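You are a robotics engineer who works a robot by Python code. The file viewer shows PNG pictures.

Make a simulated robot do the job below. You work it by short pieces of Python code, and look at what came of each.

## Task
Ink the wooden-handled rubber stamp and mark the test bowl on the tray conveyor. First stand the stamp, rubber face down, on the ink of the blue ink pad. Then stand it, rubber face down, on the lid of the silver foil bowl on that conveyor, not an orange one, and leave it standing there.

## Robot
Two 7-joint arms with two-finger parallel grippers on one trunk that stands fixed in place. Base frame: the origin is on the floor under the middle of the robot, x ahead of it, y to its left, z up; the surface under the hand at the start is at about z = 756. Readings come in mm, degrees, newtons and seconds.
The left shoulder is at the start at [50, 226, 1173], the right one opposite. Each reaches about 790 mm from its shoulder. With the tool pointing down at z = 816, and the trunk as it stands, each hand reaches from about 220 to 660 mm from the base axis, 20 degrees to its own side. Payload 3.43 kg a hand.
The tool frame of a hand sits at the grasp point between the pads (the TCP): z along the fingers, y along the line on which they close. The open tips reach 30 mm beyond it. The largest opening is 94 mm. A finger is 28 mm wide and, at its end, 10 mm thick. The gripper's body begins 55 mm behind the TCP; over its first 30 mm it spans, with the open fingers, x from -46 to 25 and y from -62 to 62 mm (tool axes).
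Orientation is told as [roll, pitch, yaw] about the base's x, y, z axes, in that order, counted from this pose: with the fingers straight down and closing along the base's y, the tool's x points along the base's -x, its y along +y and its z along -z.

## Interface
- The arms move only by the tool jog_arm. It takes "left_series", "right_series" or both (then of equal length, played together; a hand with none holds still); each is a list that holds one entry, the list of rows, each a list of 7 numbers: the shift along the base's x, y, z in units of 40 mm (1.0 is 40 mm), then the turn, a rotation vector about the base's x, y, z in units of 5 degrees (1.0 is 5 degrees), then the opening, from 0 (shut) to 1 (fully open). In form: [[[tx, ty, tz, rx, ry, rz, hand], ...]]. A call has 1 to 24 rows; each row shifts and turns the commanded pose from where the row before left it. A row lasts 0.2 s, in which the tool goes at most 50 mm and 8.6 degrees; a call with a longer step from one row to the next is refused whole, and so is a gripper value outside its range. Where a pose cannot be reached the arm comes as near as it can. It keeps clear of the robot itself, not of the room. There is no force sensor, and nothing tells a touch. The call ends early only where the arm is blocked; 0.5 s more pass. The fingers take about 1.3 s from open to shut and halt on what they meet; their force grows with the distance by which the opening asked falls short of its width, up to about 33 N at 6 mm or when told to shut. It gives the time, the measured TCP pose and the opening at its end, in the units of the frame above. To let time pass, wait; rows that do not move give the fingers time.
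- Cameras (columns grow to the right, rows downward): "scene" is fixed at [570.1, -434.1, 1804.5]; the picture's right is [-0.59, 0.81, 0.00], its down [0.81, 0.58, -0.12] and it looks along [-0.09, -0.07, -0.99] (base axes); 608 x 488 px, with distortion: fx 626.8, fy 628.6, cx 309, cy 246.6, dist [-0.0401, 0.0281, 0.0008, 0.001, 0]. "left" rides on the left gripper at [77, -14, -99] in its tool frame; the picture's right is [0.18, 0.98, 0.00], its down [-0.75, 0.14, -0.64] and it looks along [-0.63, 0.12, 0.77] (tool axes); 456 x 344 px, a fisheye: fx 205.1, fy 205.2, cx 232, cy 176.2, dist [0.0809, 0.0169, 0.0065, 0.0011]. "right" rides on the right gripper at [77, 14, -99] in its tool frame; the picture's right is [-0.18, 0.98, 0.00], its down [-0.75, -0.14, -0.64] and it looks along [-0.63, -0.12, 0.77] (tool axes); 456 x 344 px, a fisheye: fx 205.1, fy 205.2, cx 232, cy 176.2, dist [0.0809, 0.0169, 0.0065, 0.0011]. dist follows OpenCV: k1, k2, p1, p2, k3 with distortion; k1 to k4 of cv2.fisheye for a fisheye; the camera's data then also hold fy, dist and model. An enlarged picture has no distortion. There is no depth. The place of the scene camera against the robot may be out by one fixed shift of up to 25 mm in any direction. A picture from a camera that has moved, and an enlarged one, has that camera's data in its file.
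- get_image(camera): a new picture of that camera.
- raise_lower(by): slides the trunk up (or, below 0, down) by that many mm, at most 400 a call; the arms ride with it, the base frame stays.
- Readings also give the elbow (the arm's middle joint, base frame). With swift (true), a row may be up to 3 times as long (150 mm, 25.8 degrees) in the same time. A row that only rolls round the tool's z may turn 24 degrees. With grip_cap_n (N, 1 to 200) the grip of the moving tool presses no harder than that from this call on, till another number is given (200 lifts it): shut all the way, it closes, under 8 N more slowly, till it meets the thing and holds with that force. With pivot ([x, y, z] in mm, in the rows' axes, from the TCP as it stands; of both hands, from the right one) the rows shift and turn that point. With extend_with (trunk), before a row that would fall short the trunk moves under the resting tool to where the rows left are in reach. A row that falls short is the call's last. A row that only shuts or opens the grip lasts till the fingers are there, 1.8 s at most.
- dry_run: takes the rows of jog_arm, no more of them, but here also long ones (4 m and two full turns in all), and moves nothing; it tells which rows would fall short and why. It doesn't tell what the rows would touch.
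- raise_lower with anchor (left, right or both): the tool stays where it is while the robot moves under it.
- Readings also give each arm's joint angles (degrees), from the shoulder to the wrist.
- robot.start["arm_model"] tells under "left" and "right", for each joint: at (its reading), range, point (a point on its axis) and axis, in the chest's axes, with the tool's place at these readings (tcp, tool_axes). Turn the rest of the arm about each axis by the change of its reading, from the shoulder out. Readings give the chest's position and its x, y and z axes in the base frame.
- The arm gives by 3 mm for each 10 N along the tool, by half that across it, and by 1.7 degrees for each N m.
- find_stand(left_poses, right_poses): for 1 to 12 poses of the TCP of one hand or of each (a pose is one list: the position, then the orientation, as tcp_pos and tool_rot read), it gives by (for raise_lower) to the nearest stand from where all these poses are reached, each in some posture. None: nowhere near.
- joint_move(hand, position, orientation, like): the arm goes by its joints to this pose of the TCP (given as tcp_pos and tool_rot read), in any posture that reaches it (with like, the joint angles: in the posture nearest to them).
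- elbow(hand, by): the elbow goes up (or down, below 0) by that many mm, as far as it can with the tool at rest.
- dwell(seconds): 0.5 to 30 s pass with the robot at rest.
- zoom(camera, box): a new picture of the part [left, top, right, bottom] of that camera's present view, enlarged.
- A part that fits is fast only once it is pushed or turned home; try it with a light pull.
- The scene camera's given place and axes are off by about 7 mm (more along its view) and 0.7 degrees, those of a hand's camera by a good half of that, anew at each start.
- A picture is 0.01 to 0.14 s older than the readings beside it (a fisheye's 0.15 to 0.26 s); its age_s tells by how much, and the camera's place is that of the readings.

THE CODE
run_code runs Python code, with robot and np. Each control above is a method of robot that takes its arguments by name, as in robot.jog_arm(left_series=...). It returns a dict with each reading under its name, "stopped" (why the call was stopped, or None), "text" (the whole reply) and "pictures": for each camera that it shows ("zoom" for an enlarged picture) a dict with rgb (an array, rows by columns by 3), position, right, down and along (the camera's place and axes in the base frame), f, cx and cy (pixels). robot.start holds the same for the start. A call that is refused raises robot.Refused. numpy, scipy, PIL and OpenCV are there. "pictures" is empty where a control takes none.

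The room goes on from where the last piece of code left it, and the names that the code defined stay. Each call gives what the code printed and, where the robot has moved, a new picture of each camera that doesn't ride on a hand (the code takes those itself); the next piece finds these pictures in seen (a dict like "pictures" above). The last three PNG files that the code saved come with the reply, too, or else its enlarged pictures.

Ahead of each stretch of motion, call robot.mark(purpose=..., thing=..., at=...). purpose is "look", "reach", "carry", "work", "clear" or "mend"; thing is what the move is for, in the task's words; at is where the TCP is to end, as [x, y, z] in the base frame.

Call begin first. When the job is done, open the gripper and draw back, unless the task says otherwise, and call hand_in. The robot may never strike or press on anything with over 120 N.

Request:
begin()

```text
The code runs in /workdir/runs/start0.
t: 0.0
left_tcp_pos: [408.4, -1.8, 1085.3]
left_tool_rot: [0.0, 0.0, 0.1]
left_gripper_width: 94.0
left_joint angles: [101.7, 14.7, -85.1, 94.0, 101.9, -97.0, 80.5]
left_elbow: [342.0, 284.3, 1237.0]
right_tcp_pos: [350.4, -383.7, 1076.9]
right_tool_rot: [0.0, 0.0, 0.1]
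right_gripper_width: 94.0
right_joint angles: [-8.0, 110.2, 14.6, 115.7, -69.4, 86.6, -150.9]
right_elbow: [85.9, -508.2, 1278.7]
trunk travel left (down, up): [-200.0, 67.0]
chest position: [-0.2, -0.2, 1173.4]
chest axes: [[1.0, 0.0, 0.0], [0.0, 1.0, 0.0], [0.0, 0.0, 1.0]]
at 0 s; pictures: scene
```

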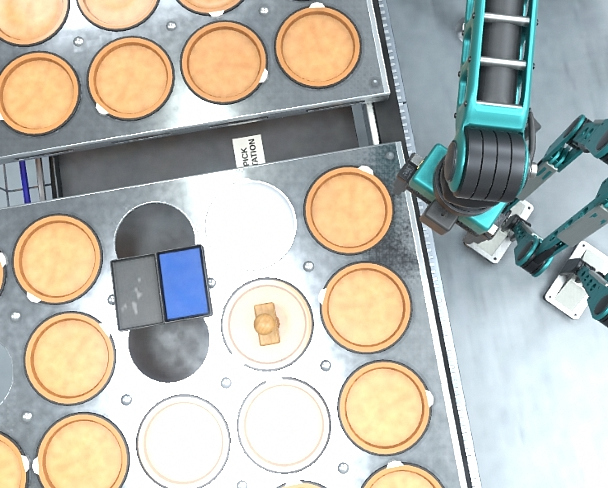

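```python
from PIL import Image
print(robot.start.keys())
print(robot.start['text'])
s=robot.start['pictures']['scene']
print({k:v for k,v in s.items() if k!='rgb'})
def save(p,name,sc=1):
    im=Image.fromarray(p['rgb'])
    if sc!=1: im=im.resize((int(im.width*sc),int(im.height*sc)),Image.LANCZOS)
    im.save(name)
save(s,'scene.png',2)
L0=robot.get_image(camera='left')['pictures']['left']
R0=robot.get_image(camera='right')['pictures']['right']
save(L0,'l.png',2);save(R0,'r.png',2)
print({k:v for k,v in L0.items() if k!='rgb'})
print({k:v for k,v in R0.items() if k!='rgb'})
print(robot.start['arm_model'])
```

```text
dict_keys(['stopped', 'text', 't', 'left_tcp_pos', 'left_tool_rot', 'left_gripper_width', 'left_joint angles', 'left_elbow', 'right_tcp_pos', 'right_tool_rot', 'right_gripper_width', 'right_joint angles', 'right_elbow', 'trunk travel left (down, up)', 'chest position', 'chest axes', 'pictures', 'arm_model'])
t: 0.0
left_tcp_pos: [408.4, -1.8, 1085.3]
left_tool_rot: [0.0, 0.0, 0.1]
left_gripper_width: 94.0
left_joint angles: [101.7, 14.7, -85.1, 94.0, 101.9, -97.0, 80.5]
left_elbow: [342.0, 284.3, 1237.0]
right_tcp_pos: [350.4, -383.7, 1076.9]
right_tool_rot: [0.0, 0.0, 0.1]
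right_gripper_width: 94.0
right_joint angles: [-8.0, 110.2, 14.6, 115.7, -69.4, 86.6, -150.9]
right_elbow: [85.9, -508.2, 1278.7]
trunk travel left (down, up): [-200.0, 67.0]
chest position: [-0.2, -0.2, 1173.4]
chest axes: [[1.0, 0.0, 0.0], [0.0, 1.0, 0.0], [0.0, 0.0, 1.0]]
{'position': array([ 570.1, -434.1, 1804.5]), 'right': array([-0.5856,  0.8106,  0.    ]), 'down': array([ 0.8052,  0.5817, -0.1151]), 'along': array([-0.0933, -0.0674, -0.9934]), 'f': 626.8, 'cx': 309.0, 'cy': 246.6, 'fy': 628.6, 'dist': array([-0.0401,  0.0281,  0.0008,  0.001 ,  0.    ]), 'model': 'radial', 'age_s': 0.112}
{'position': array([ 333.5,  -15.6, 1184.1]), 'right': array([-0.1845,  0.9828,  0.    ]), 'down': array([0.7528, 0.1414, 0.6428]), 'along': array([ 0.6318,  0.1186, -0.766 ]), 'f': 205.1, 'cx': 232.0, 'cy': 176.2, 'fy': 205.2, 'dist': array([0.0809, 0.0169, 0.0065, 0.0011]), 'model': 'fisheye', 'age_s': 0.18}
{'position': array([ 273.3, -369.9, 1177.9]), 'right': array([ 1.831e-01,  9.831e-01, -2.000e-04]), 'down': array([ 0.7533, -0.1401,  0.6425]), 'along': array([ 0.6316, -0.1178, -0.7663]), 'f': 205.1, 'cx': 232.0, 'cy': 176.2, 'fy': 205.2, 'dist': array([0.0809, 0.0169, 0.0065, 0.0011]), 'model': 'fisheye', 'age_s': 0.245}
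{'left': {'at': [101.72, 14.7, -85.11, 94.0, 101.95, -96.95, 80.52], 'range': [[-66.0, 170.0], [-23.0, 147.0], [-147.0, 147.0], [2.0, 144.0], [-164.0, 164.0], [-115.0, 115.0], [-172.0, 172.0]], 'point': [[50.0, 161.2, 0.0], [50.0, 225.6, 0.0], [136.3, 248.7, 17.9], [342.3, 283.4, 62.4], [376.9, 195.0, 77.9], [409.6, -0.7, 102.0], [409.6, -0.7, 47.0]], 'axis': [[0.0, -1.0, 0.0], [-0.2032, 0.0, 0.9791], [-0.9471, -0.2537, -0.1966], [0.2237, -0.0825, -0.9712], [-0.1635, 0.9791, -0.1208], [-0.9863, -0.1647, 0.0], [0.0001, -0.0002, 1.0]], 'slides': [False, False, False, False, False, False, False], 'tcp': [409.6, -0.7, -88.0], 'tool_axes': [[-1.0, 0.0, 0.0001], [0.0, 1.0, 0.0002], [-0.0001, 0.0002, -1.0]]}, 'right': {'at': [-8.02, 110.18, 14.6, 115.73, -69.43, 86.62, -150.86], 'range': [[-66.0, 170.0], [-23.0, 147.0], [-147.0, 147.0], [2.0, 144.0], [-164.0, 164.0], [-115.0, 115.0], [-172.0, 172.0]], 'point': [[50.0, -161.2, 0.0], [50.0, -225.6, 0.0], [54.4, -311.2, 31.1], [84.4, -509.0, 105.8], [176.0, -479.5, 107.2], [350.3, -382.4, 95.5], [350.3, -382.4, 40.5]], 'axis': [[0.0, -1.0, 0.0], [-0.9902, 0.0, 0.1394], [0.0481, -0.9386, 0.3416], [-0.1229, 0.3338, 0.9346], [0.8721, 0.4858, -0.0589], [-0.4866, 0.8736, -0.0001], [0.0002, 0.0, -1.0]], 'slides': [False, False, False, False, False, False, False], 'tcp': [350.3, -382.4, -94.5], 'tool_axes': [[-1.0, 0.0004, -0.0002], [0.0004, 1.0, 0.0], [0.0002, 0.0, -1.0]]}}
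at 0 s; pictures: scene.png, l.png, r.png
```

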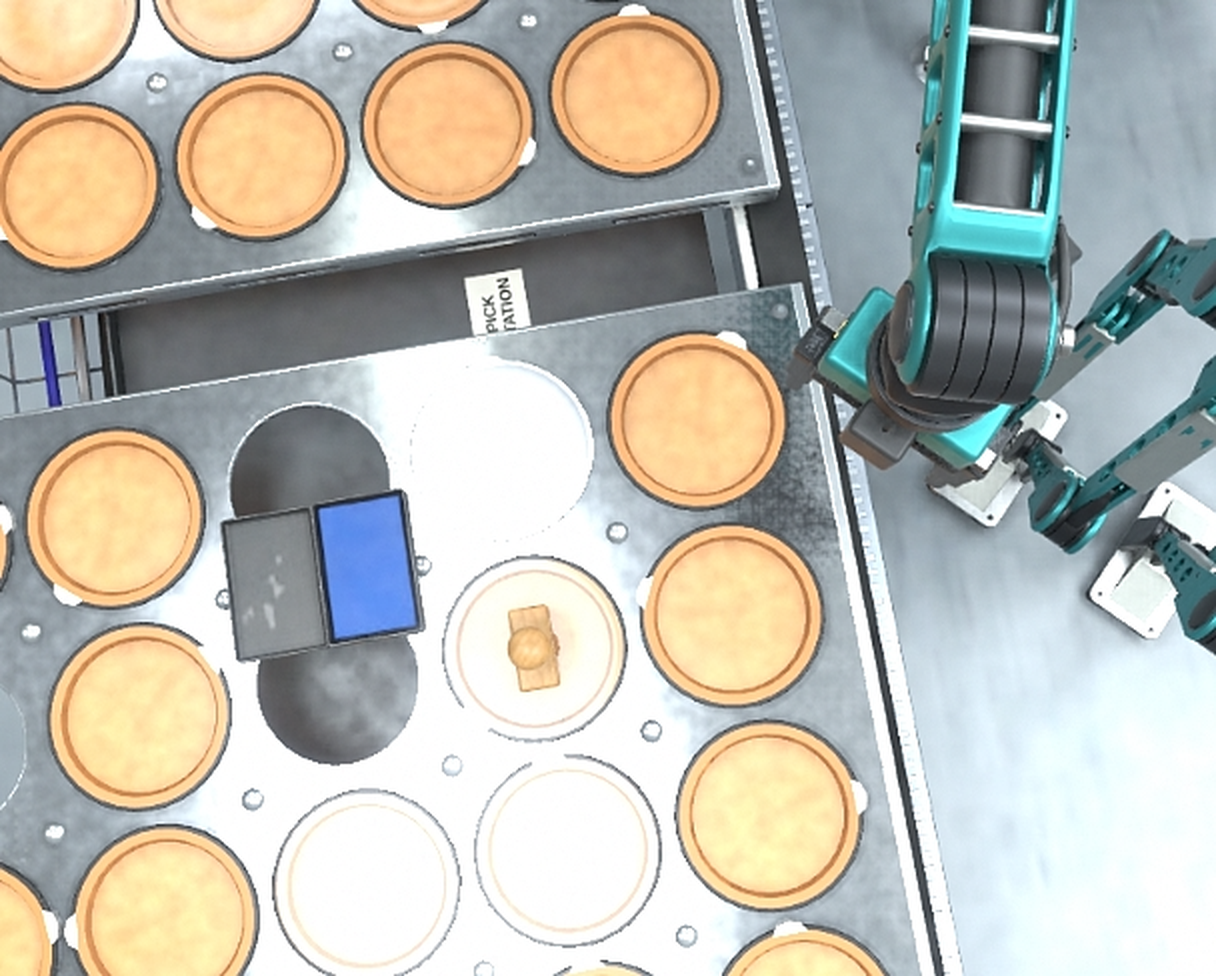

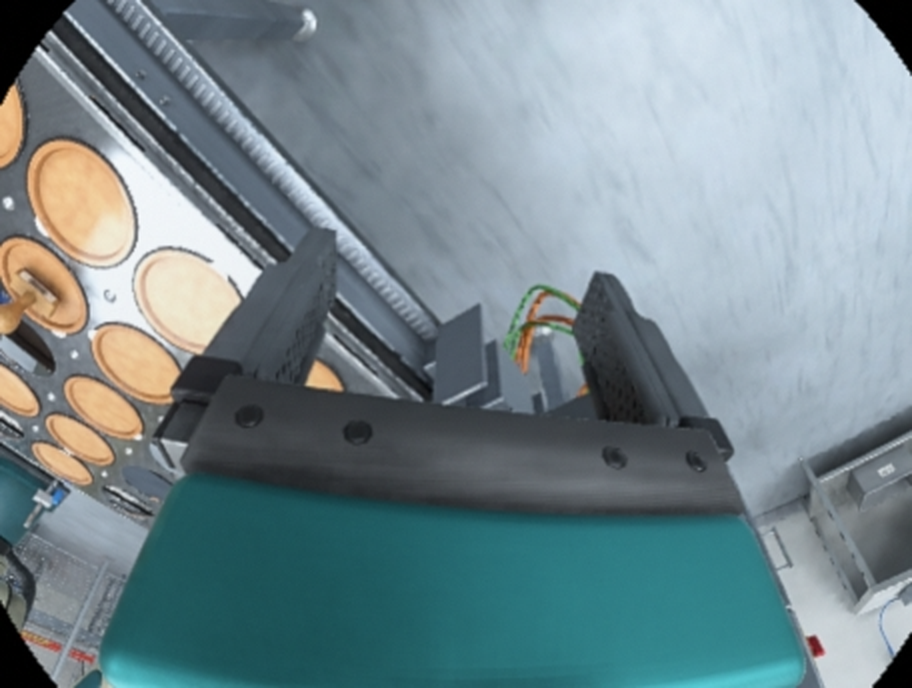

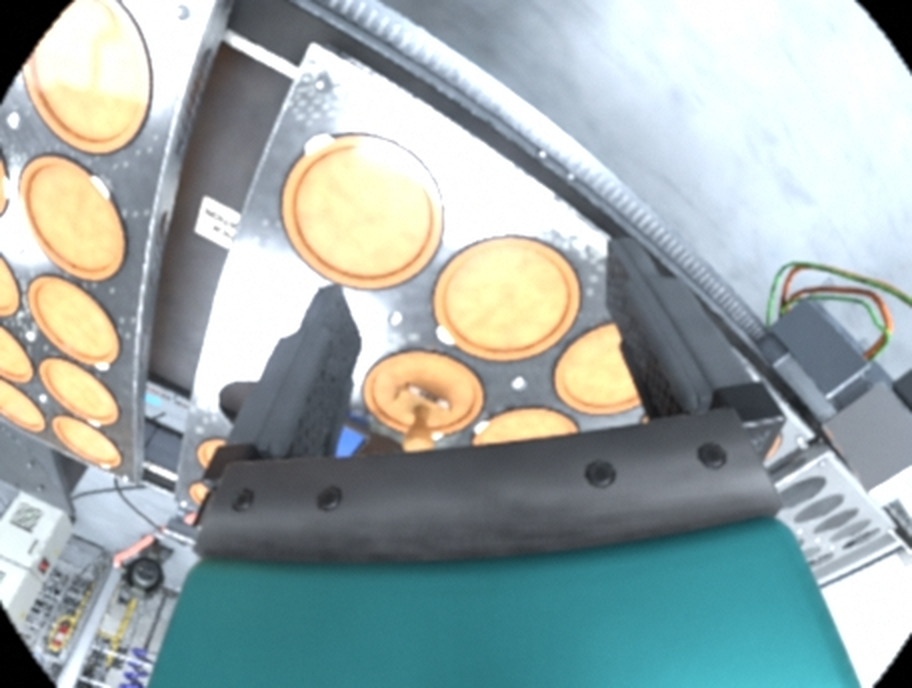

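```python
Z1=robot.zoom(camera='scene',box=[215,275,315,375])['pictures']['zoom']
Z2=robot.zoom(camera='scene',box=[100,230,220,350])['pictures']['zoom']
Z3=robot.zoom(camera='scene',box=[190,165,310,285])['pictures']['zoom']
for z in (Z1,Z2,Z3): print({k:v for k,v in z.items() if k!='rgb'}, z['rgb'].shape)
save(Z1,'z1.png');save(Z2,'z2.png');save(Z3,'z3.png')
```

```text
{'position': array([ 570.1, -434.1, 1804.5]), 'right': array([-0.5856,  0.8106,  0.    ]), 'down': array([ 0.8052,  0.5817, -0.1151]), 'along': array([-0.0933, -0.0674, -0.9934]), 'f': 3049.8, 'cx': 518.6, 'cy': -137.9, 'age_s': 0.112} (486, 608, 3)
{'position': array([ 570.1, -434.1, 1804.5]), 'right': array([-0.5856,  0.8106,  0.    ]), 'down': array([ 0.8052,  0.5817, -0.1151]), 'along': array([-0.0933, -0.0674, -0.9934]), 'f': 2534.8, 'cx': 909.3, 'cy': 67.3, 'age_s': 0.112} (486, 608, 3)
{'position': array([ 570.1, -434.1, 1804.5]), 'right': array([-0.5856,  0.8106,  0.    ]), 'down': array([ 0.8052,  0.5817, -0.1151]), 'along': array([-0.0933, -0.0674, -0.9934]), 'f': 2541.8, 'cx': 543.9, 'cy': 330.9, 'age_s': 0.112} (486, 608, 3)
at 0 s; pictures: z1.png, z2.png, z3.png
```

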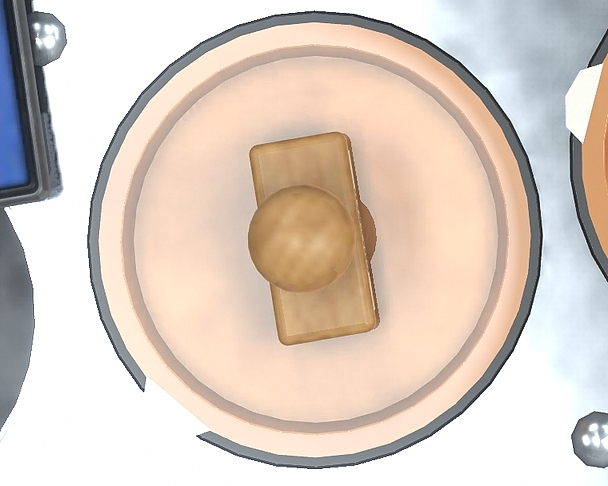

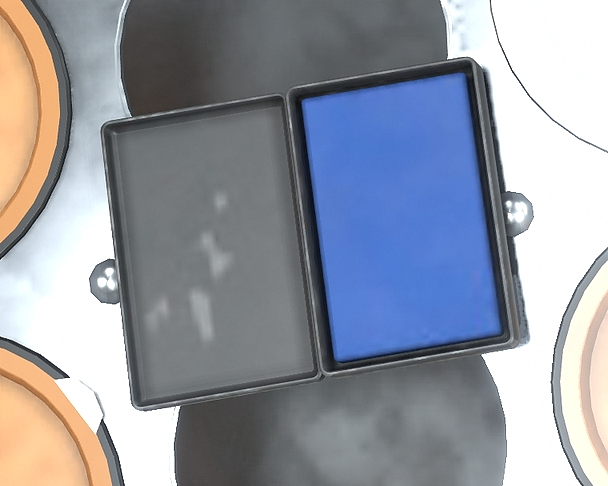

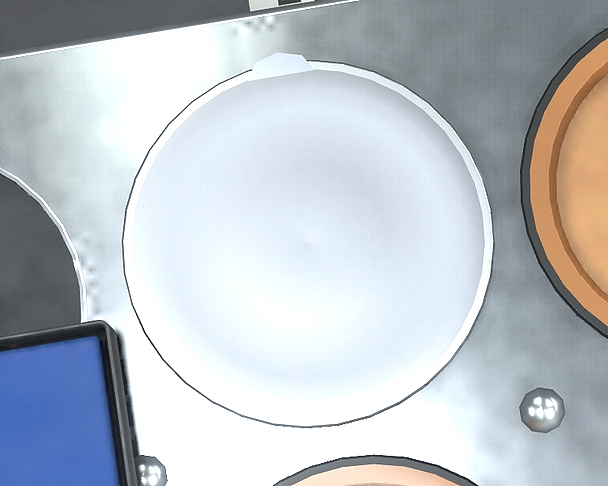

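```python
Z4=robot.zoom(camera='scene',box=[125,365,345,488])['pictures']['zoom']
Z5=robot.zoom(camera='scene',box=[0,310,120,430])['pictures']['zoom']
Z6=robot.zoom(camera='left',box=[0,120,130,280])['pictures']['zoom']
save(Z4,'z1.png');save(Z5,'z2.png');save(Z6,'z3.png')
print({k:v for k,v in Z6.items() if k!='rgb'})
```

```text
{'position': array([ 333.5,  -15.6, 1184.1]), 'right': array([-0.1845,  0.9828,  0.    ]), 'down': array([0.7528, 0.1414, 0.6428]), 'along': array([ 0.6318,  0.1186, -0.766 ]), 'f': 371.0, 'cx': 653.2, 'cy': 156.3, 'age_s': 0.18}
at 0 s; pictures: z1.png, z2.png, z3.png
```

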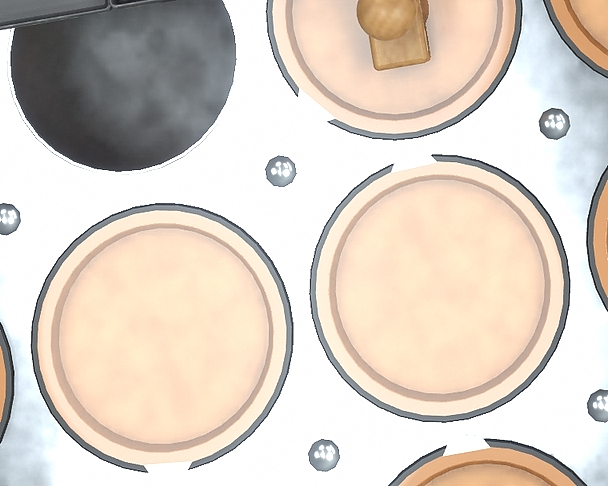

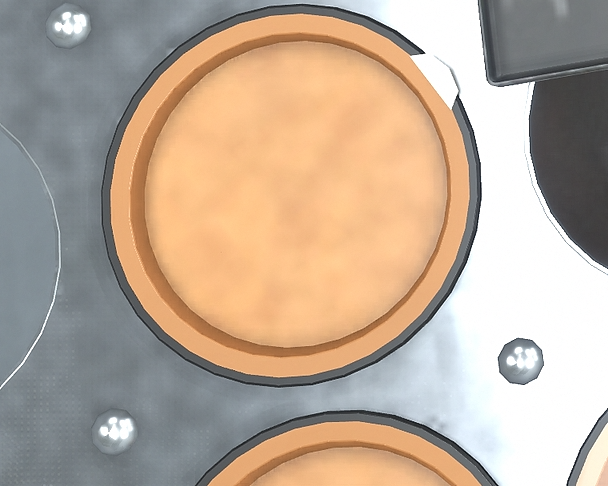

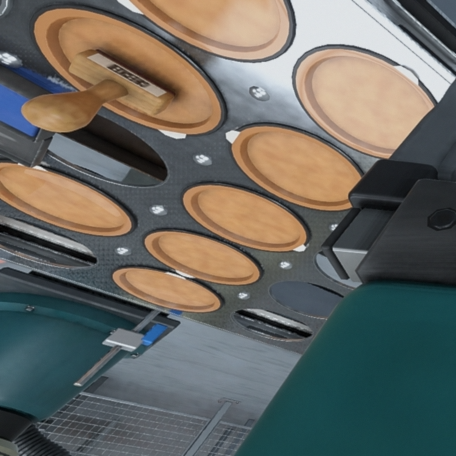

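```python
ZL=robot.zoom(camera='left',box=[0,120,50,180])['pictures']['zoom']
ZR=robot.zoom(camera='right',box=[170,165,250,235])['pictures']['zoom']
ZR2=robot.zoom(camera='right',box=[90,110,230,240])['pictures']['zoom']
save(ZL,'z1.png',2);save(ZR,'z2.png',2);save(ZR2,'z3.png',2)
for z in (ZL,ZR,ZR2): print({k:v for k,v in z.items() if k!='rgb'}, z['rgb'].shape)
```

```text
{'position': array([ 333.5,  -15.6, 1184.1]), 'right': array([-0.1845,  0.9828,  0.    ]), 'down': array([0.7528, 0.1414, 0.6428]), 'along': array([ 0.6318,  0.1186, -0.766 ]), 'f': 809.2, 'cx': 1344.3, 'cy': 379.6, 'age_s': 0.18} (456, 456, 3)
{'position': array([ 273.3, -369.9, 1177.9]), 'right': array([ 1.831e-01,  9.831e-01, -2.000e-04]), 'down': array([ 0.7533, -0.1401,  0.6425]), 'along': array([ 0.6316, -0.1178, -0.7663]), 'f': 1124.5, 'cx': 355.1, 'cy': 90.9, 'age_s': 0.245} (456, 456, 3)
{'position': array([ 273.3, -369.9, 1177.9]), 'right': array([ 1.831e-01,  9.831e-01, -2.000e-04]), 'down': array([ 0.7533, -0.1401,  0.6425]), 'along': array([ 0.6316, -0.1178, -0.7663]), 'f': 571.1, 'cx': 461.3, 'cy': 231.9, 'age_s': 0.245} (456, 456, 3)
at 0 s; pictures: z1.png, z2.png, z3.png
```

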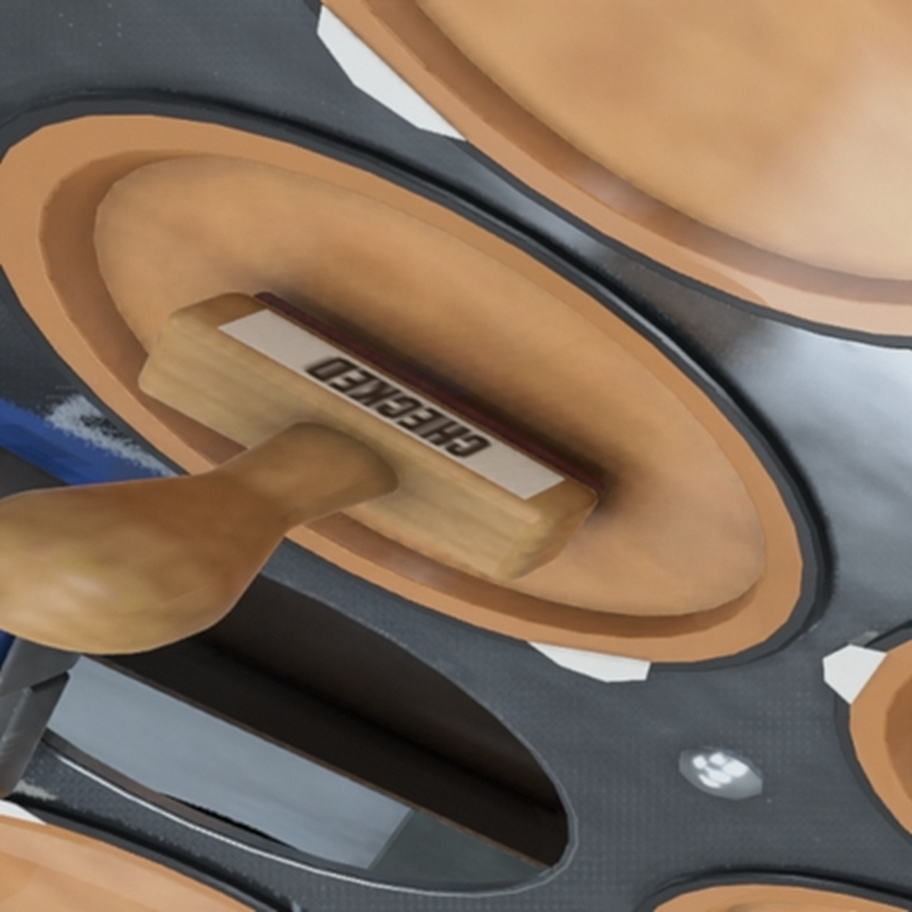

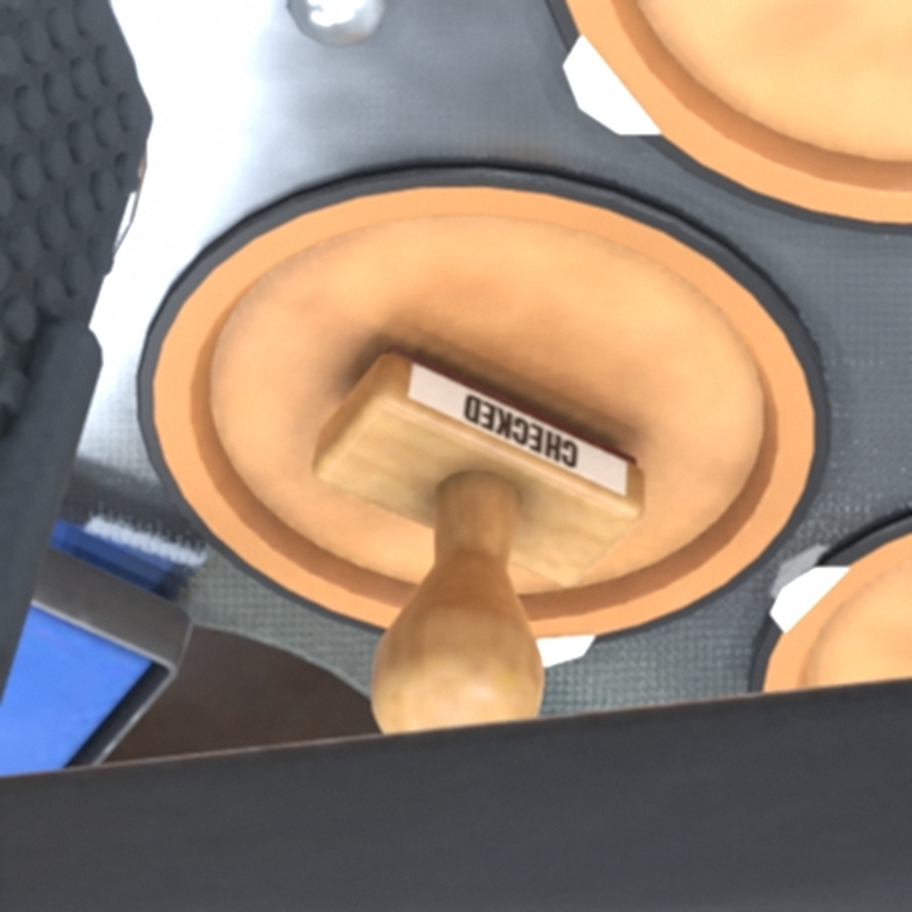

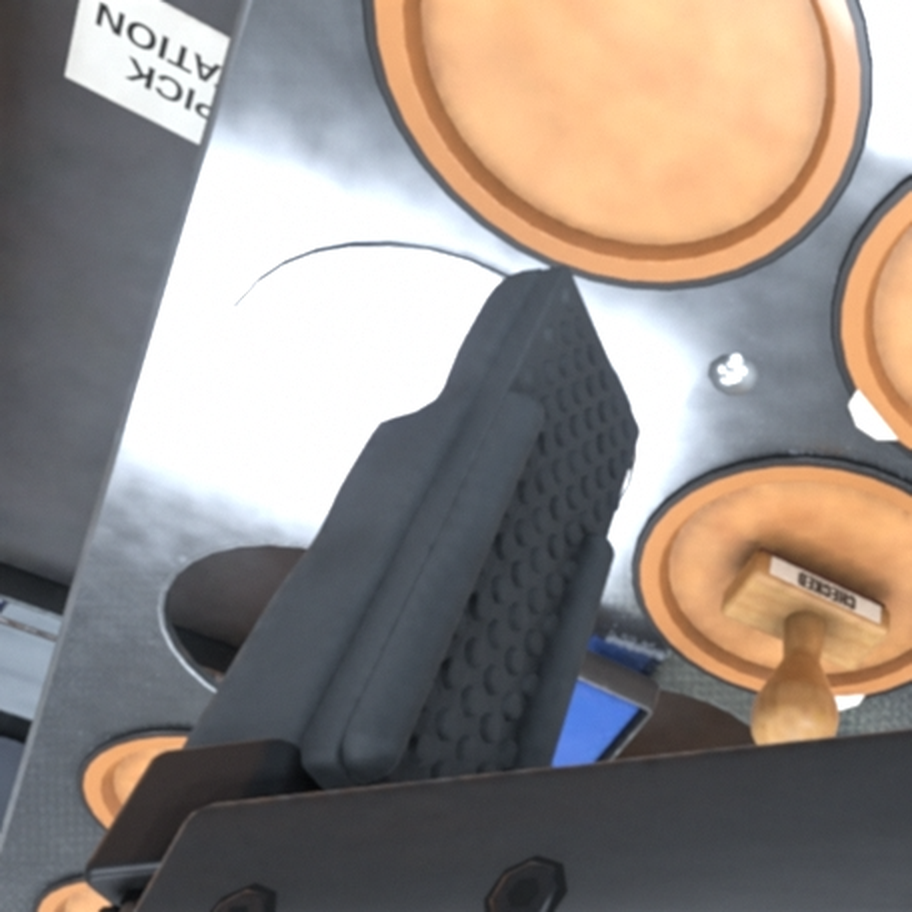

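```python
import cv2
def ray(p,u,v,sc=1):
    u=(u+0.5)/sc-0.5; v=(v+0.5)/sc-0.5
    m=p.get('model')
    if m is None:
        x=(u-p['cx'])/p['f']; y=(v-p['cy'])/p['f']
    else:
        K=np.array([[p['f'],0,p['cx']],[0,p['fy'],p['cy']],[0,0,1.]])
        pt=np.array([[[u,v]]],float)
        if m=='fisheye': x,y=cv2.fisheye.undistortPoints(pt,K,np.array(p['dist'],float))[0,0]
        else: x,y=cv2.undistortPoints(pt,K,np.array(p['dist'],float))[0,0]
    d=x*np.array(p['right'])+y*np.array(p['down'])+np.array(p['along'])
    return np.array(p['position'],float), d/np.linalg.norm(d)
def tri(*rs):
    A=np.zeros((3,3));b=np.zeros(3)
    for o,d in rs:
        M=np.eye(3)-np.outer(d,d);A+=M;b+=M@o
    X=np.linalg.solve(A,b)
    return X.round(1),[round(float(np.linalg.norm(np.cross(X-o,d))),1) for o,d in rs]
def onz(r,z):
    o,d=r; return (o+d*(z-o[2])/d[2]).round(1)
def proj(p,X,sc=1):
    v=np.array(X,float)-p['position']
    x,y,z=v@p['right'],v@p['down'],v@p['along']
    m=p.get('model')
    if m is None: u,w=p['f']*x/z+p['cx'],p['f']*y/z+p['cy']
    else:
        K=np.array([[p['f'],0,p['cx']],[0,p['fy'],p['cy']],[0,0,1.]])
        P=np.array([[[x,y,z]]],float)
        if m=='fisheye': u,w=cv2.fisheye.projectPoints(P,np.zeros(3),np.zeros(3),K,np.array(p['dist'],float))[0][0,0]
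        else: u,w=cv2.projectPoints(P,np.zeros(3),np.zeros(3),K,np.array(p['dist'],float))[0][0,0]
    return ((u+.5)*sc-.5,(w+.5)*sc-.5)
for n,a,b in [('lab1',(412,363),(266,309)),('lab2',(408,398),(219,327)),('lab3',(626,495),(525,499)),('lab4',(628,461),(564,479)),
   ('tab1',(580,36),(322,8)),('tab2',(565,68),(318,35)),('tab3',(617,133),(415,127)),('tab4',(660,134),(465,138)),
   ('owntab',(594,636),(650,662)),('owntab2',(583,656),(646,678)),('blk',(316,468),(140,383)),('blk2',(572,585),(508,579)),('t3',(770,612),(824,660))]:
    print(n,tri(ray(ZR,*a,2),ray(ZL,*b,2)))
print('tab scene',tri(ray(ZR,580,36,2),ray(ZL,322,8,2),ray(Z1,589,66)),tri(ray(ZR,660,134,2),ray(ZL,465,138,2),ray(Z1,585,143)))
for z in (756,800,850):
    print(z,onz(ray(Z1,315,239),z),onz(ray(Z1,301,238),z),onz(ray(Z2,402,216),z),onz(ray(Z3,308,243),z))
```

```text
lab1 (array([ 567.6, -484.1,  865. ]), [1.4, 1.4])
lab2 (array([ 567.9, -484.1,  873.7]), [1.0, 1.0])
lab3 (array([ 601.9, -448.4,  874.4]), [1.0, 1.0])
lab4 (array([ 601.5, -448.1,  865.8]), [1.3, 1.3])
tab1 (array([ 499.8, -435.4,  860.3]), [1.4, 1.4])
tab2 (array([ 505.6, -439.4,  860.7]), [1.2, 1.2])
tab3 (array([ 521.9, -433.5,  860.5]), [1.2, 1.2])
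tab4 (array([ 523.1, -425.8,  860.5]), [0.8, 0.8])
owntab (array([ 661.8, -468.8,  859.9]), [1.1, 1.1])
owntab2 (array([ 667.5, -472.5,  860.2]), [1.0, 1.0])
blk (array([ 583.5, -507.1,  874.9]), [1.8, 1.8])
blk2 (array([ 625.8, -464.8,  875.2]), [1.0, 1.0])
t3 (array([ 656.1, -428.1,  860.4]), [1.4, 1.4])
tab scene (array([ 511.3, -443.2,  848.3]), [6.4, 8.0, 8.2]) (array([ 532.9, -431.1,  851.3]), [4.6, 6.9, 6.9])
756 [ 617.2 -485.7  756. ] [ 619.8 -489.8  756. ] [ 644.7 -639.1  756. ] [ 499.3 -606.6  756. ]
800 [ 615.3 -483.6  800. ] [ 617.7 -487.5  800. ] [ 641.5 -630.5  800. ] [ 502.3 -599.3  800. ]
850 [ 613.  -481.1  850. ] [ 615.3 -484.8  850. ] [ 638.  -620.7  850. ] [ 505.7 -591.1  850. ]
at 0 s; pictures: none, as the robot has not moved
```

```python
from scipy.spatial.transform import Rotation as Rot
ZL2=robot.zoom(camera='left',box=[0,125,40,180])['pictures']['zoom']
ZL3=robot.zoom(camera='left',box=[0,140,30,175])['pictures']['zoom']
save(ZL2,'z1.png',2);save(ZL3,'z2.png',2)
for z in (ZL2,ZL3): print({k:v for k,v in z.items() if k!='rgb'}, z['rgb'].shape)
save(Z6,'z3.png',2)
def Rof(rpy): return Rot.from_euler('xyz',rpy,degrees=True)
def rows_to(p0,r0,p1,r1,n,g):
    dp=(np.array(p1,float)-np.array(p0,float))/n/40
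    dr=np.degrees((Rof(r1)*Rof(r0).inv()).as_rotvec())/n/5
    return [list(map(float,[*dp,*dr,g])) for _ in range(n)]
p0=robot.start['right_tcp_pos'];r0=robot.start['right_tool_rot']
for pitch in (-35,-45,-55):
  for yaw in (-25,-35,-45):
    r=[0,pitch,yaw]
    d=Rof(r).apply([0,0,-1])
    K=np.array([596,-477,920.])
    rows=rows_to(p0,r0,K-70*d,r,8,1)+rows_to(K-70*d,r,K,r,2,1)+rows_to(K,r,K+[0,0,50],r,1,1)+rows_to(K+[0,0,50],r,[620,-617,970],r,3,1)+rows_to([620,-617,970],r,[620,-617,935],r,1,1)+rows_to([620,-617,935],r,[620,-617,970],r,1,1)+rows_to([620,-617,970],r,[488,-587,960],r,3,1)+rows_to([488,-587,960],r,[488,-587,920],r,1,1)
    o=robot.dry_run(right_series=[rows])
    print(pitch,yaw,o['text'])
```

```text
{'position': array([ 333.5,  -15.6, 1184.1]), 'right': array([-0.1845,  0.9828,  0.    ]), 'down': array([0.7528, 0.1414, 0.6428]), 'along': array([ 0.6318,  0.1186, -0.766 ]), 'f': 978.6, 'cx': 1619.0, 'cy': 393.3, 'age_s': 0.18} (456, 456, 3)
{'position': array([ 333.5,  -15.6, 1184.1]), 'right': array([-0.1845,  0.9828,  0.    ]), 'down': array([0.7528, 0.1414, 0.6428]), 'along': array([ 0.6318,  0.1186, -0.766 ]), 'f': 1291.6, 'cx': 2115.5, 'cy': 397.6, 'age_s': 0.18} (456, 456, 3)
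-35 -25 right hand would fall short: row 14, 15 (row 14: joint 1, 7 at its end (1 is at the shoulder); short by 36.0 mm and 0.0 degrees; another posture of the arm reaches the last pose; with extend_with the robot looks for a place from which the rows are in reach)
-35 -35 right hand would fall short: row 14, 15 (row 14: joint 1, 2 at its end (1 is at the shoulder); short by 33.0 mm and 0.0 degrees; another posture of the arm reaches the last pose; with extend_with the robot looks for a place from which the rows are in reach)
-35 -45 right hand would fall short: row 14, 15 (row 14: joint 1, 2 at its end (1 is at the shoulder); short by 44.0 mm and 0.0 degrees; another posture of the arm reaches the last pose; with extend_with the robot looks for a place from which the rows are in reach)
-45 -25 right hand would fall short: row 14, 15 (row 14: joint 1, 7 at its end (1 is at the shoulder); short by 10.0 mm and 0.0 degrees; another posture of the arm reaches the last pose; with extend_with the robot looks for a place from which the rows are in reach)
-45 -35 right hand would fall short: row 14, 15 (row 14: joint 1 at its end (1 is at the shoulder); short by 10.0 mm and 0.0 degrees; another posture of the arm reaches the last pose; with extend_with the robot looks for a place from which the rows are in reach)
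-45 -45 right hand would fall short: row 14, 15 (row 14: joint 1, 2 at its end (1 is at the shoulder); short by 20.0 mm and 0.0 degrees; another posture of the arm reaches the last pose; with extend_with the robot looks for a place from which the rows are in reach)
-55 -25 right hand would fall short: row 15 (row 15: joint 1, 5 at its end (1 is at the shoulder); short by 35.0 mm and 0.0 degrees; another posture of the arm reaches the last pose; with extend_with the robot looks for a place from which the rows are in reach)
-55 -35 right hand would fall short: row 15 (row 15: joint 1 at its end (1 is at the shoulder); short by 36.0 mm and 0.0 degrees; another posture of the arm reaches the last pose; with extend_with the robot looks for a place from which the rows are in reach)
-55 -45 right hand would fall short: row 10, 14, 15, 16 (row 10: joint 1, 2 at its end (1 is at the shoulder); short by 4.0 mm and 0.0 degrees; another posture of the arm reaches the last pose; with extend_with the robot looks for a place from which the rows are in reach)
at 0 s; pictures: scene, z1.png, z2.png, z3.png
```

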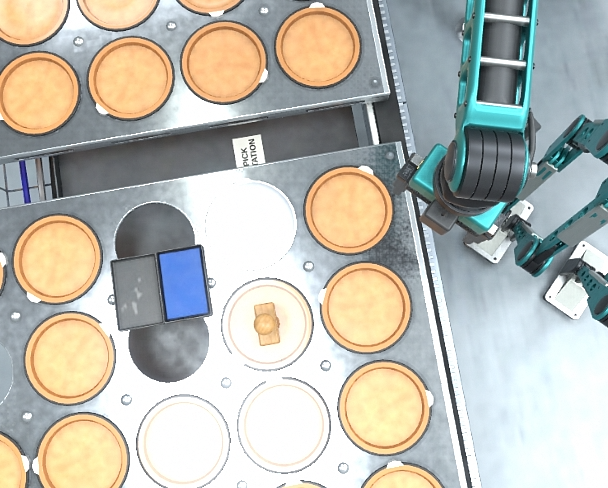

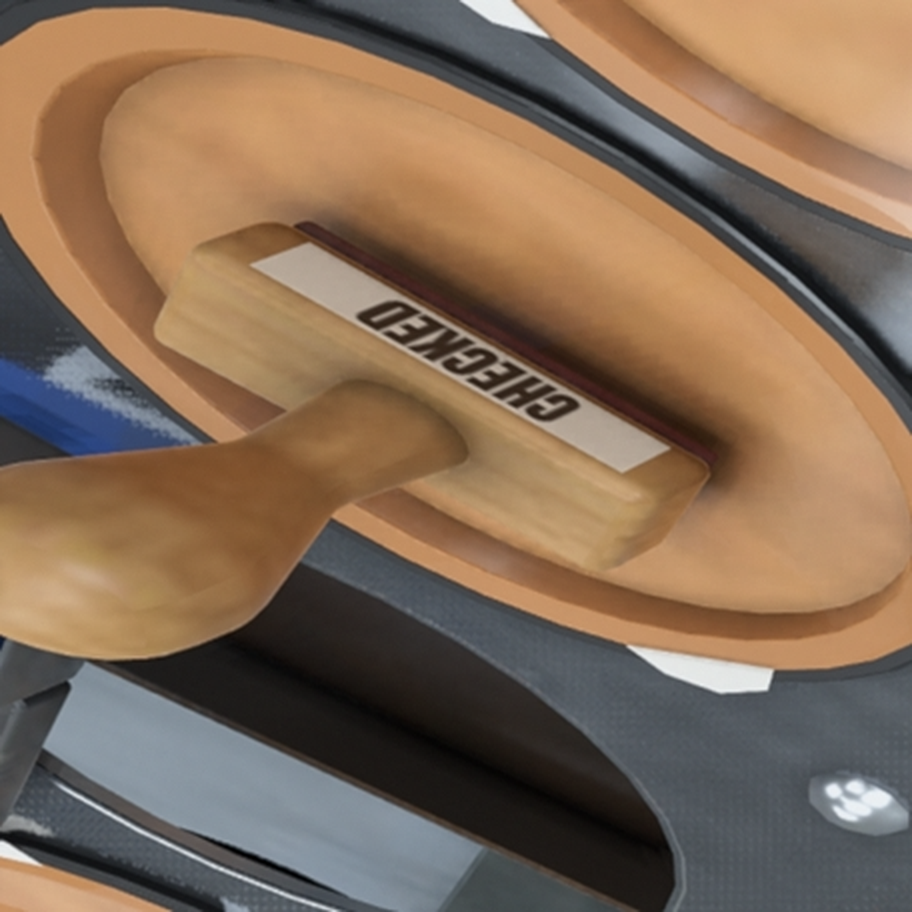

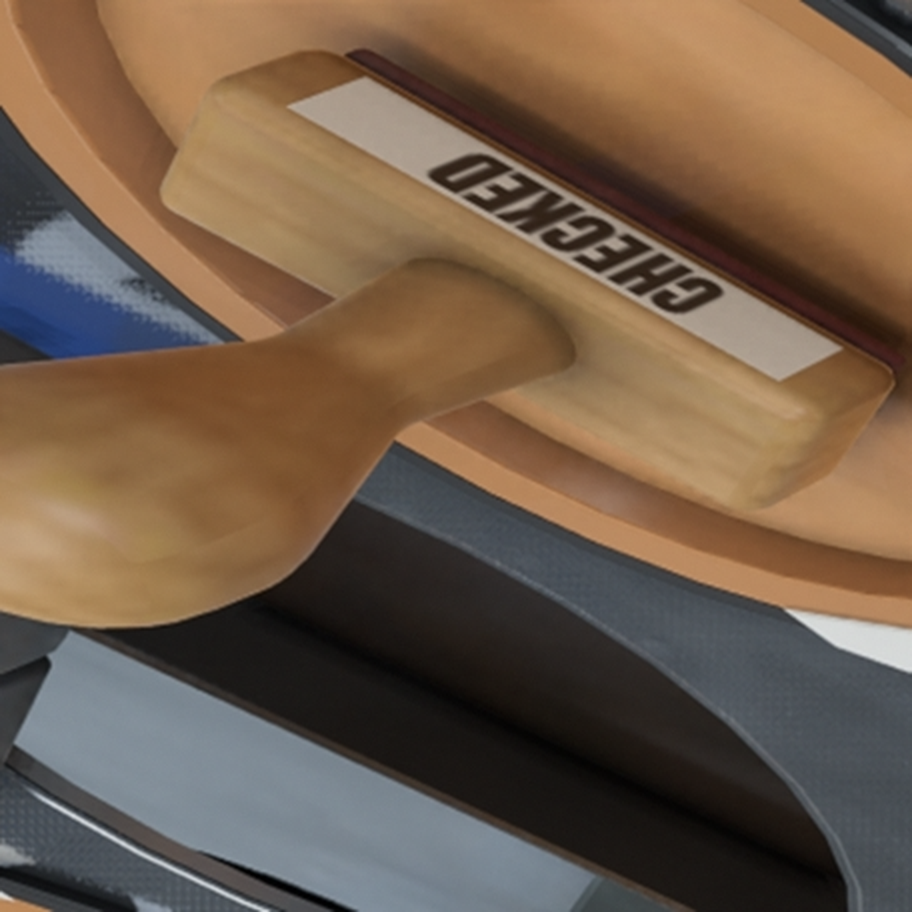

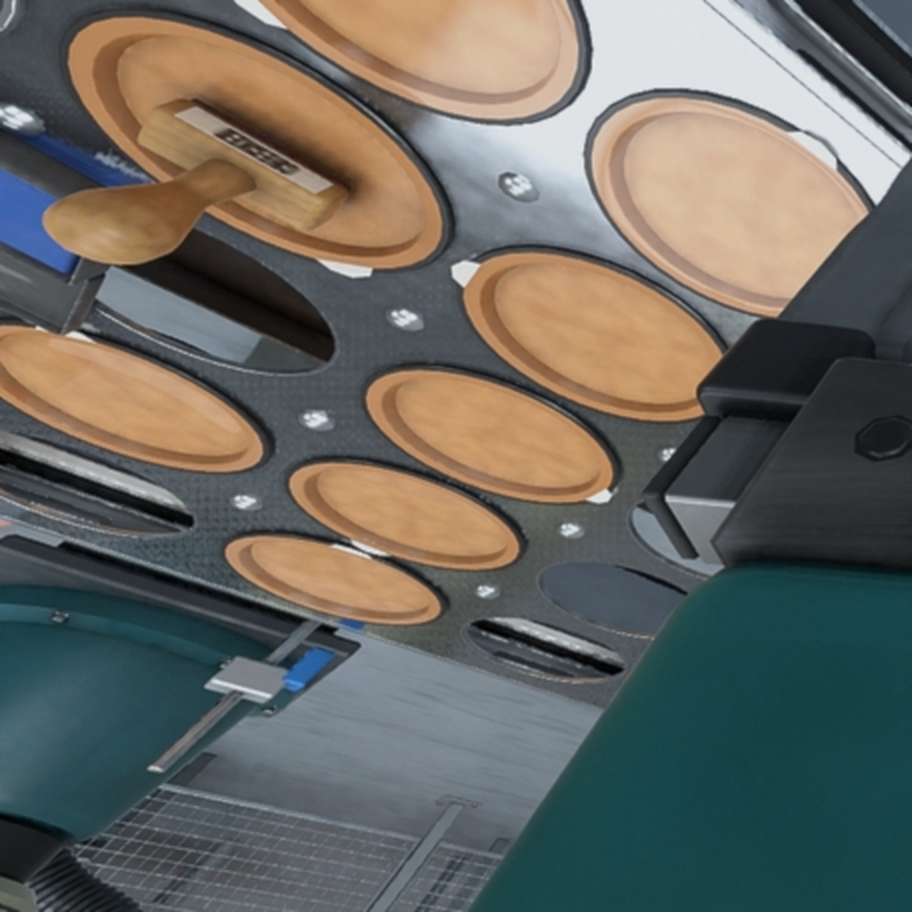

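```python
from scipy.optimize import least_squares
AM=robot.start['arm_model']['right']
def fk(q,chest=np.array([-0.2,-0.2,1173.4])):
    R=np.eye(3);t=np.zeros(3);pts=[]
    for i in range(7):
        a=np.array(AM['axis'][i]);a=a/np.linalg.norm(a);p=np.array(AM['point'][i])
        pts.append(R@p+t+chest)
        Ri=Rot.from_rotvec(a*np.radians(q[i]-AM['at'][i])).as_matrix()
        t=R@(p-Ri@p)+t; R=R@Ri
    return R@np.array(AM['tcp'])+t+chest, R@np.array(AM['tool_axes']).T, pts
R00=np.diag([-1,1,-1.])
lo=np.array(AM['range'])[:,0];hi=np.array(AM['range'])[:,1]
def ik(p,r,q0,dz=0,w=0.02):
    Rt=Rof(r).as_matrix()@R00
    ch=np.array([-0.2,-0.2,1173.4+dz])
    def f(q):
        P,R,_=fk(q,ch)
        return np.r_[P-p,3*np.degrees(Rot.from_matrix(R@Rt.T).as_rotvec()),w*(q-q0)]
    s=least_squares(f,np.clip(q0,lo+2.1,hi-2.1),bounds=(lo+2,hi-2))
    return s.x,np.linalg.norm(s.fun[:6]),fk(s.x,ch)[2][3]
q0=np.array(AM['at'])
for dz in (0,-60,-100,-140):
  for pitch in (-35,-45):
    r=[0,pitch,-33]; q=q0
    print('dz',dz,'pitch',pitch)
    for P in ([540,-440,990],[596,-477,920],[620,-617,960],[620,-617,932],[488,-587,920]):
        q,e,el=ik(np.array(P,float),r,q,dz)
        print('   ',P,q.round(0),round(e,1),el.round(0))
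for pitch in (-35,-45):
    print(robot.find_stand(right_poses=[[596,-477,920,0,pitch,-33],[620,-617,965,0,pitch,-33],[620,-617,930,0,pitch,-33],[488,-587,920,0,pitch,-33]])['text'])
# handle profile: distance of silhouette rays to the axis
print(tri(ray(ZL2,408,425,2),ray(ZR,479,497,2)))
print(tri(ray(Z6,120,225,2),ray(ZR,457,680,2)))
```

```text
dz 0 pitch -35
    [540, -440, 990] [ -49.  126.   27.   96. -108.   48. -100.] 0.0 [ 201. -468. 1280.]
    [596, -477, 920] [ -64.  142.   14.   73.  -89.   25. -106.] 0.0 [ 277. -407. 1263.]
    [620, -617, 960] [ -64.  140.    0.   54.  -29.   20. -165.] 28.9 [ 268. -421. 1258.]
    [620, -617, 932] [ -64.  139.   -0.   58.  -35.   15. -160.] 41.9 [ 265. -425. 1256.]
    [488, -587, 920] [ -51.  141.  -19.   84.  -33.    1. -158.] 0.0 [ 242. -423. 1303.]
dz 0 pitch -45
    [540, -440, 990] [ -53.  121.   31.  102. -129.   52.  -86.] 0.0 [ 192. -481. 1259.]
    [596, -477, 920] [ -64.  141.   14.   80. -126.   27.  -71.] 0.0 [ 273. -413. 1261.]
    [620, -617, 960] [ -64.  139.    0.   58.  -53.   10. -143.] 19.5 [ 266. -424. 1257.]
    [620, -617, 932] [ -64.  138.   -0.   62.  -74.    7. -122.] 34.8 [ 263. -428. 1255.]
    [488, -587, 920] [ -48.  107.   13.   90. -136.   30.  -95.] 0.0 [ 133. -515. 1221.]
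dz -60 pitch -35
    [540, -440, 990] [ -40.  127.   25.   96.  -99.   52. -107.] 0.0 [ 185. -464. 1247.]
    [596, -477, 920] [ -59.  133.   29.   76.  -94.   40. -114.] 0.0 [ 242. -443. 1206.]
    [620, -617, 960] [ -64.  141.    4.   43.  -27.   33. -170.] 8.8 [ 271. -416. 1199.]
    [620, -617, 932] [ -64.  141.    0.   48.  -24.   27. -170.] 16.7 [ 272. -416. 1199.]
    [488, -587, 920] [ -41.  143.  -23.   87.  -25.    7. -168.] 0.0 [ 219. -415. 1282.]
dz -60 pitch -45
    [540, -440, 990] [ -42.  122.   28.  103. -119.   55.  -94.] 0.0 [ 175. -479. 1226.]
    [596, -477, 920] [ -60.  129.   31.   84. -120.   40.  -94.] 0.0 [ 231. -456. 1197.]
    [620, -617, 960] [ -64.  132.   22.   51.  -68.   27. -146.] 0.1 [ 245. -447. 1188.]
    [620, -617, 932] [ -64.  141.    0.   52.  -37.   15. -158.] 4.5 [ 270. -419. 1198.]
    [488, -587, 920] [ -42.  145.  -26.   93.  -21.  -10. -170.] 1.8 [ 225. -407. 1284.]
dz -100 pitch -35
    [540, -440, 990] [ -35.  128.   24.   95.  -93.   55. -112.] 0.0 [ 175. -459. 1223.]
    [596, -477, 920] [ -54.  133.   28.   77.  -90.   44. -118.] 0.0 [ 232. -443. 1185.]
    [620, -617, 960] [ -64.  140.   12.   36.  -34.   43. -170.] 2.1 [ 269. -419. 1159.]
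    [620, -617, 932] [ -64.  141.    6.   41.  -29.   36. -170.] 6.3 [ 271. -417. 1159.]
    [488, -587, 920] [ -34.  144.  -24.   87.  -29.   12. -165.] 0.0 [ 199. -413. 1262.]
dz -100 pitch -45
    [540, -440, 990] [ -36.  123.   27.  102. -113.   56.  -99.] 0.0 [ 165. -475. 1204.]
    [596, -477, 920] [ -54.  129.   29.   85. -114.   42.  -99.] 0.0 [ 220. -456. 1177.]
    [620, -617, 960] [ -64.  127.   39.   51.  -83.   38. -146.] 0.0 [ 228. -462. 1143.]
    [620, -617, 932] [ -64.  130.   28.   51.  -74.   31. -146.] 0.0 [ 238. -454. 1146.]
    [488, -587, 920] [ -46.   93.   40.   95. -123.   52. -126.] 0.0 [  83. -528. 1084.]
dz -140 pitch -35
    [540, -440, 990] [ -30.  130.   24.   93.  -88.   58. -117.] 0.0 [ 168. -453. 1198.]
    [596, -477, 920] [ -49.  133.   27.   76.  -85.   47. -123.] 0.0 [ 224. -440. 1162.]
    [620, -617, 960] [ -64.  139.   24.   30.  -45.   52. -170.] 0.3 [ 267. -421. 1119.]
    [620, -617, 932] [ -64.  139.   15.   34.  -37.   46. -170.] 1.1 [ 268. -420. 1119.]
    [488, -587, 920] [ -27.  142.  -22.   87.  -39.   20. -159.] 0.0 [ 174. -418. 1234.]
dz -140 pitch -45
    [540, -440, 990] [ -30.  125.   26.  100. -106.   58. -105.] 0.0 [ 157. -469. 1182.]
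    [596, -477, 920] [ -48.  130.   28.   85. -107.   45. -105.] 0.0 [ 211. -454. 1155.]
    [620, -617, 960] [ -61.  127.   43.   49.  -83.   43. -150.] 0.0 [ 225. -462. 1113.]
    [620, -617, 932] [ -64.  126.   42.   50.  -84.   40. -147.] 0.0 [ 226. -464. 1104.]
    [488, -587, 920] [ -50.   93.   52.   94. -120.   59. -132.] 0.0 [  81. -528. 1044.]
by: None
by: -100.0
(array([ 596.4, -477.1,  875.6]), [1.4, 1.4])
(array([ 596.6, -477.8,  918.9]), [0.4, 0.4])
at 0 s; pictures: scene
```

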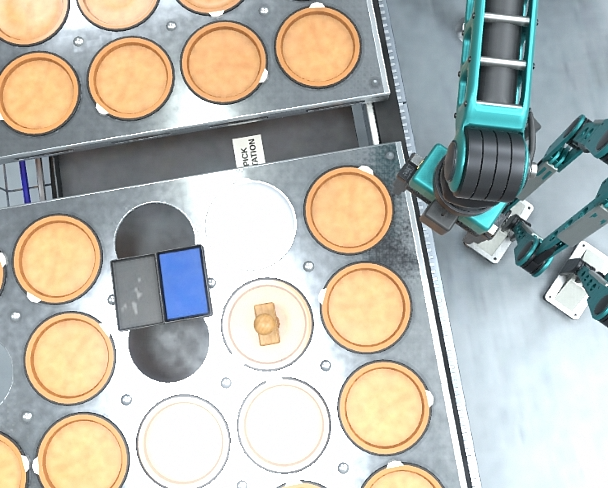

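```python
def prof(sil,ax):
    zs=np.arange(876,945,3.)
    out=[]
    for z in zs:
        row=[]
        for p,pts in sil:
            pts=np.array(pts,float)
            dense=np.concatenate([np.linspace(pts[i],pts[i+1],20) for i in range(len(pts)-1)])
            row.append(min(np.linalg.norm(onz(ray(p,u,v,2),z)[:2]-ax) for u,v in dense))
        print(z,np.round(row,1))
prof([(ZL3,[(410,260),(340,297),(275,337),(150,353),(0,366)]),
      (ZL3,[(575,360),(480,395),(400,428),(345,505),(290,577),(220,608),(130,628),(50,625),(0,615)]),
      (Z6,[(110,186),(75,191),(50,205),(43,222),(50,240),(80,258),(120,266)]),
      (ZR,[(437,490),(435,560),(410,598),(385,630),(373,670),(372,700),(380,730)]),
      (ZR,[(520,495),(508,565),(525,610),(542,660),(544,690),(540,715)])],np.array([596.5,-477.4]))
print('rubber',tri(ray(ZL3,362,48,2),ray(ZR,392,350,2)))
for dz in (-110,-130):
  for pitch in (-45,-50):
    r=[0,pitch,-33]; q=q0
    print('dz',dz,'pitch',pitch)
    for P in ([555,-450,967],[596,-477,920],[620,-617,960],[620,-617,932],[488,-587,920]):
        q,e,el=ik(np.array(P,float),r,q,dz)
        print('   ',P,q.round(0),round(e,1),el.round(0))
```

```text
876.0 [ 8.6  8.5 65.2  8.1  8. ]
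879.0 [ 8.3  8.1 59.5  8.   7.7]
882.0 [ 8.1  7.9 53.9  7.7  7.6]
885.0 [ 7.9  7.6 48.3  7.6  7.4]
888.0 [ 7.5  7.4 42.8  7.3  7.2]
891.0 [ 7.1  7.3 37.3  7.1  7. ]
894.0 [ 6.7  7.2 32.   7.9  8. ]
897.0 [ 7.6  7.7 26.8  9.   9.1]
900.0 [ 8.6  8.9 22.  10.2 10.1]
903.0 [ 9.6 10.2 17.7 11.2 11.2]
906.0 [10.8 11.4 14.5 12.5 12.2]
909.0 [12.1 12.6 13.3 13.8 13.2]
912.0 [13.3 13.7 14.  15.  14.2]
915.0 [14.6 14.9 15.  15.4 15.1]
918.0 [16.4 15.9 16.  15.8 15.4]
921.0 [19.9 15.7 15.7 15.6 15.6]
924.0 [24.3 15.5 15.3 15.2 15.4]
927.0 [29.3 14.5 14.2 14.3 15.4]
930.0 [34.6 13.1 12.4 13.3 16.5]
933.0 [40.  10.2  9.2 13.4 18.4]
936.0 [45.6  7.1  3.1 14.6 20.9]
939.0 [51.2  8.8  3.3 16.8 23.9]
942.0 [56.9 13.6  9.7 19.7 27.1]
rubber (array([ 567. , -488.5,  860.5]), [0.9, 0.9])
dz -110 pitch -45
    [555, -450, 967] [ -40.  124.   27.   98. -113.   53. -100.] 0.0 [ 178. -471. 1191.]
    [596, -477, 920] [ -52.  129.   29.   85. -112.   43. -101.] 0.0 [ 218. -456. 1170.]
    [620, -617, 960] [ -64.  126.   42.   50.  -84.   40. -147.] 0.0 [ 226. -464. 1133.]
    [620, -617, 932] [ -64.  128.   33.   51.  -78.   33. -146.] 0.0 [ 234. -458. 1135.]
    [488, -587, 920] [ -48.   93.   44.   95. -122.   54. -128.] 0.0 [  82. -528. 1073.]
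dz -110 pitch -50
    [555, -450, 967] [ -41.  122.   29.  101. -123.   55.  -94.] 0.0 [ 174. -478. 1180.]
    [596, -477, 920] [ -54.  127.   31.   88. -124.   44.  -93.] 0.0 [ 213. -463. 1162.]
    [620, -617, 960] [ -63.  123.   43.   56.  -96.   36. -137.] 0.0 [ 215. -473. 1131.]
    [620, -617, 932] [ -64.  125.   36.   56.  -94.   30. -134.] 0.0 [ 222. -468. 1129.]
    [488, -587, 920] [ -52.   91.   47.   98. -130.   51. -123.] 0.0 [  73. -529. 1065.]
dz -130 pitch -45
    [555, -450, 967] [ -37.  125.   27.   97. -110.   54. -103.] 0.0 [ 173. -468. 1180.]
    [596, -477, 920] [ -49.  129.   28.   85. -109.   44. -104.] 0.0 [ 213. -455. 1160.]
    [620, -617, 960] [ -62.  126.   44.   50.  -84.   42. -149.] 0.0 [ 225. -463. 1119.]
    [620, -617, 932] [ -64.  126.   40.   51.  -83.   38. -147.] 0.0 [ 228. -463. 1113.]
    [488, -587, 920] [ -50.   93.   50.   95. -121.   57. -130.] 0.0 [  81. -528. 1053.]
dz -130 pitch -50
    [555, -450, 967] [ -38.  123.   29.  101. -119.   55.  -97.] 0.0 [ 169. -476. 1169.]
    [596, -477, 920] [ -50.  127.   30.   88. -121.   45.  -96.] 0.0 [ 208. -462. 1152.]
    [620, -617, 960] [ -61.  124.   42.   56.  -94.   38. -140.] 0.0 [ 213. -472. 1118.]
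    [620, -617, 932] [ -64.  123.   41.   56.  -96.   34. -136.] 0.0 [ 216. -472. 1110.]
    [488, -587, 920] [ -52.   91.   52.   98. -128.   54. -126.] 0.0 [  72. -529. 1045.]
at 0 s; pictures: none, as the robot has not moved
```

```python
def state(o):
    global P,Rr,G,last
    last=o;P=np.array(o['right_tcp_pos']);Rr=np.array(o['right_tool_rot']);G=o['right_gripper_width']
    print('t',o['t'],'stopped',o['stopped'],'P',P,'R',Rr,'G',G,'q',o['right_joint angles'],'chest',o['chest position'])
def smooth(p0,r0,p1,r1,n,g0,g1):
    s=np.linspace(0,1,n+1); s=0.5*s+0.5*(3*s**2-2*s**3) if n>2 else s
    dp=(np.array(p1,float)-np.array(p0,float))/40
    dr=np.degrees((Rof(r1)*Rof(r0).inv()).as_rotvec())/5
    return [list(map(float,[*(dp*(s[i+1]-s[i])),*(dr*(s[i+1]-s[i])),g0+(g1-g0)*s[i+1]])) for i in range(n)]
K=np.array([596.5,-477.4,919.]); RG=[0,-45,-33]; dG=Rof(RG).apply([0,0,-1])
robot.mark(purpose='reach',thing='wooden-handled rubber stamp',at=K.tolist())
o=robot.raise_lower(by=-125); state(o)
PRE=K-65*dG
rows=smooth(P,Rr,PRE,RG,9,1,0.7)
chk=rows+rows_to(PRE,RG,K,RG,2,.7)+rows_to(K,RG,K+[0,0,45],RG,1,.7)+rows_to(K+[0,0,45],RG,[620,-617,960],RG,3,.7)+rows_to([620,-617,960],RG,[620,-617,930],RG,1,.7)+rows_to([620,-617,930],RG,[620,-617,960],RG,1,.7)+rows_to([620,-617,960],RG,[488,-587,950],RG,3,.7)+rows_to([488,-587,950],RG,[488,-587,918],RG,1,.7)
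print(robot.dry_run(right_series=[chk])['text'])
RA=robot.get_image(camera='right')['pictures']['right'];save(RA,'r.png',2)
```

```text
t 2.1 stopped None P [ 349.4 -382.7  954.1] R [0.  0.  0.1] G 94.0 q [-8.1, 110.2, 14.6, 115.7, -69.5, 86.6, -150.9] chest [-0.3, -0.6, 1048.7]
every row is in reach
at 2 s; pictures: scene, r.png
```

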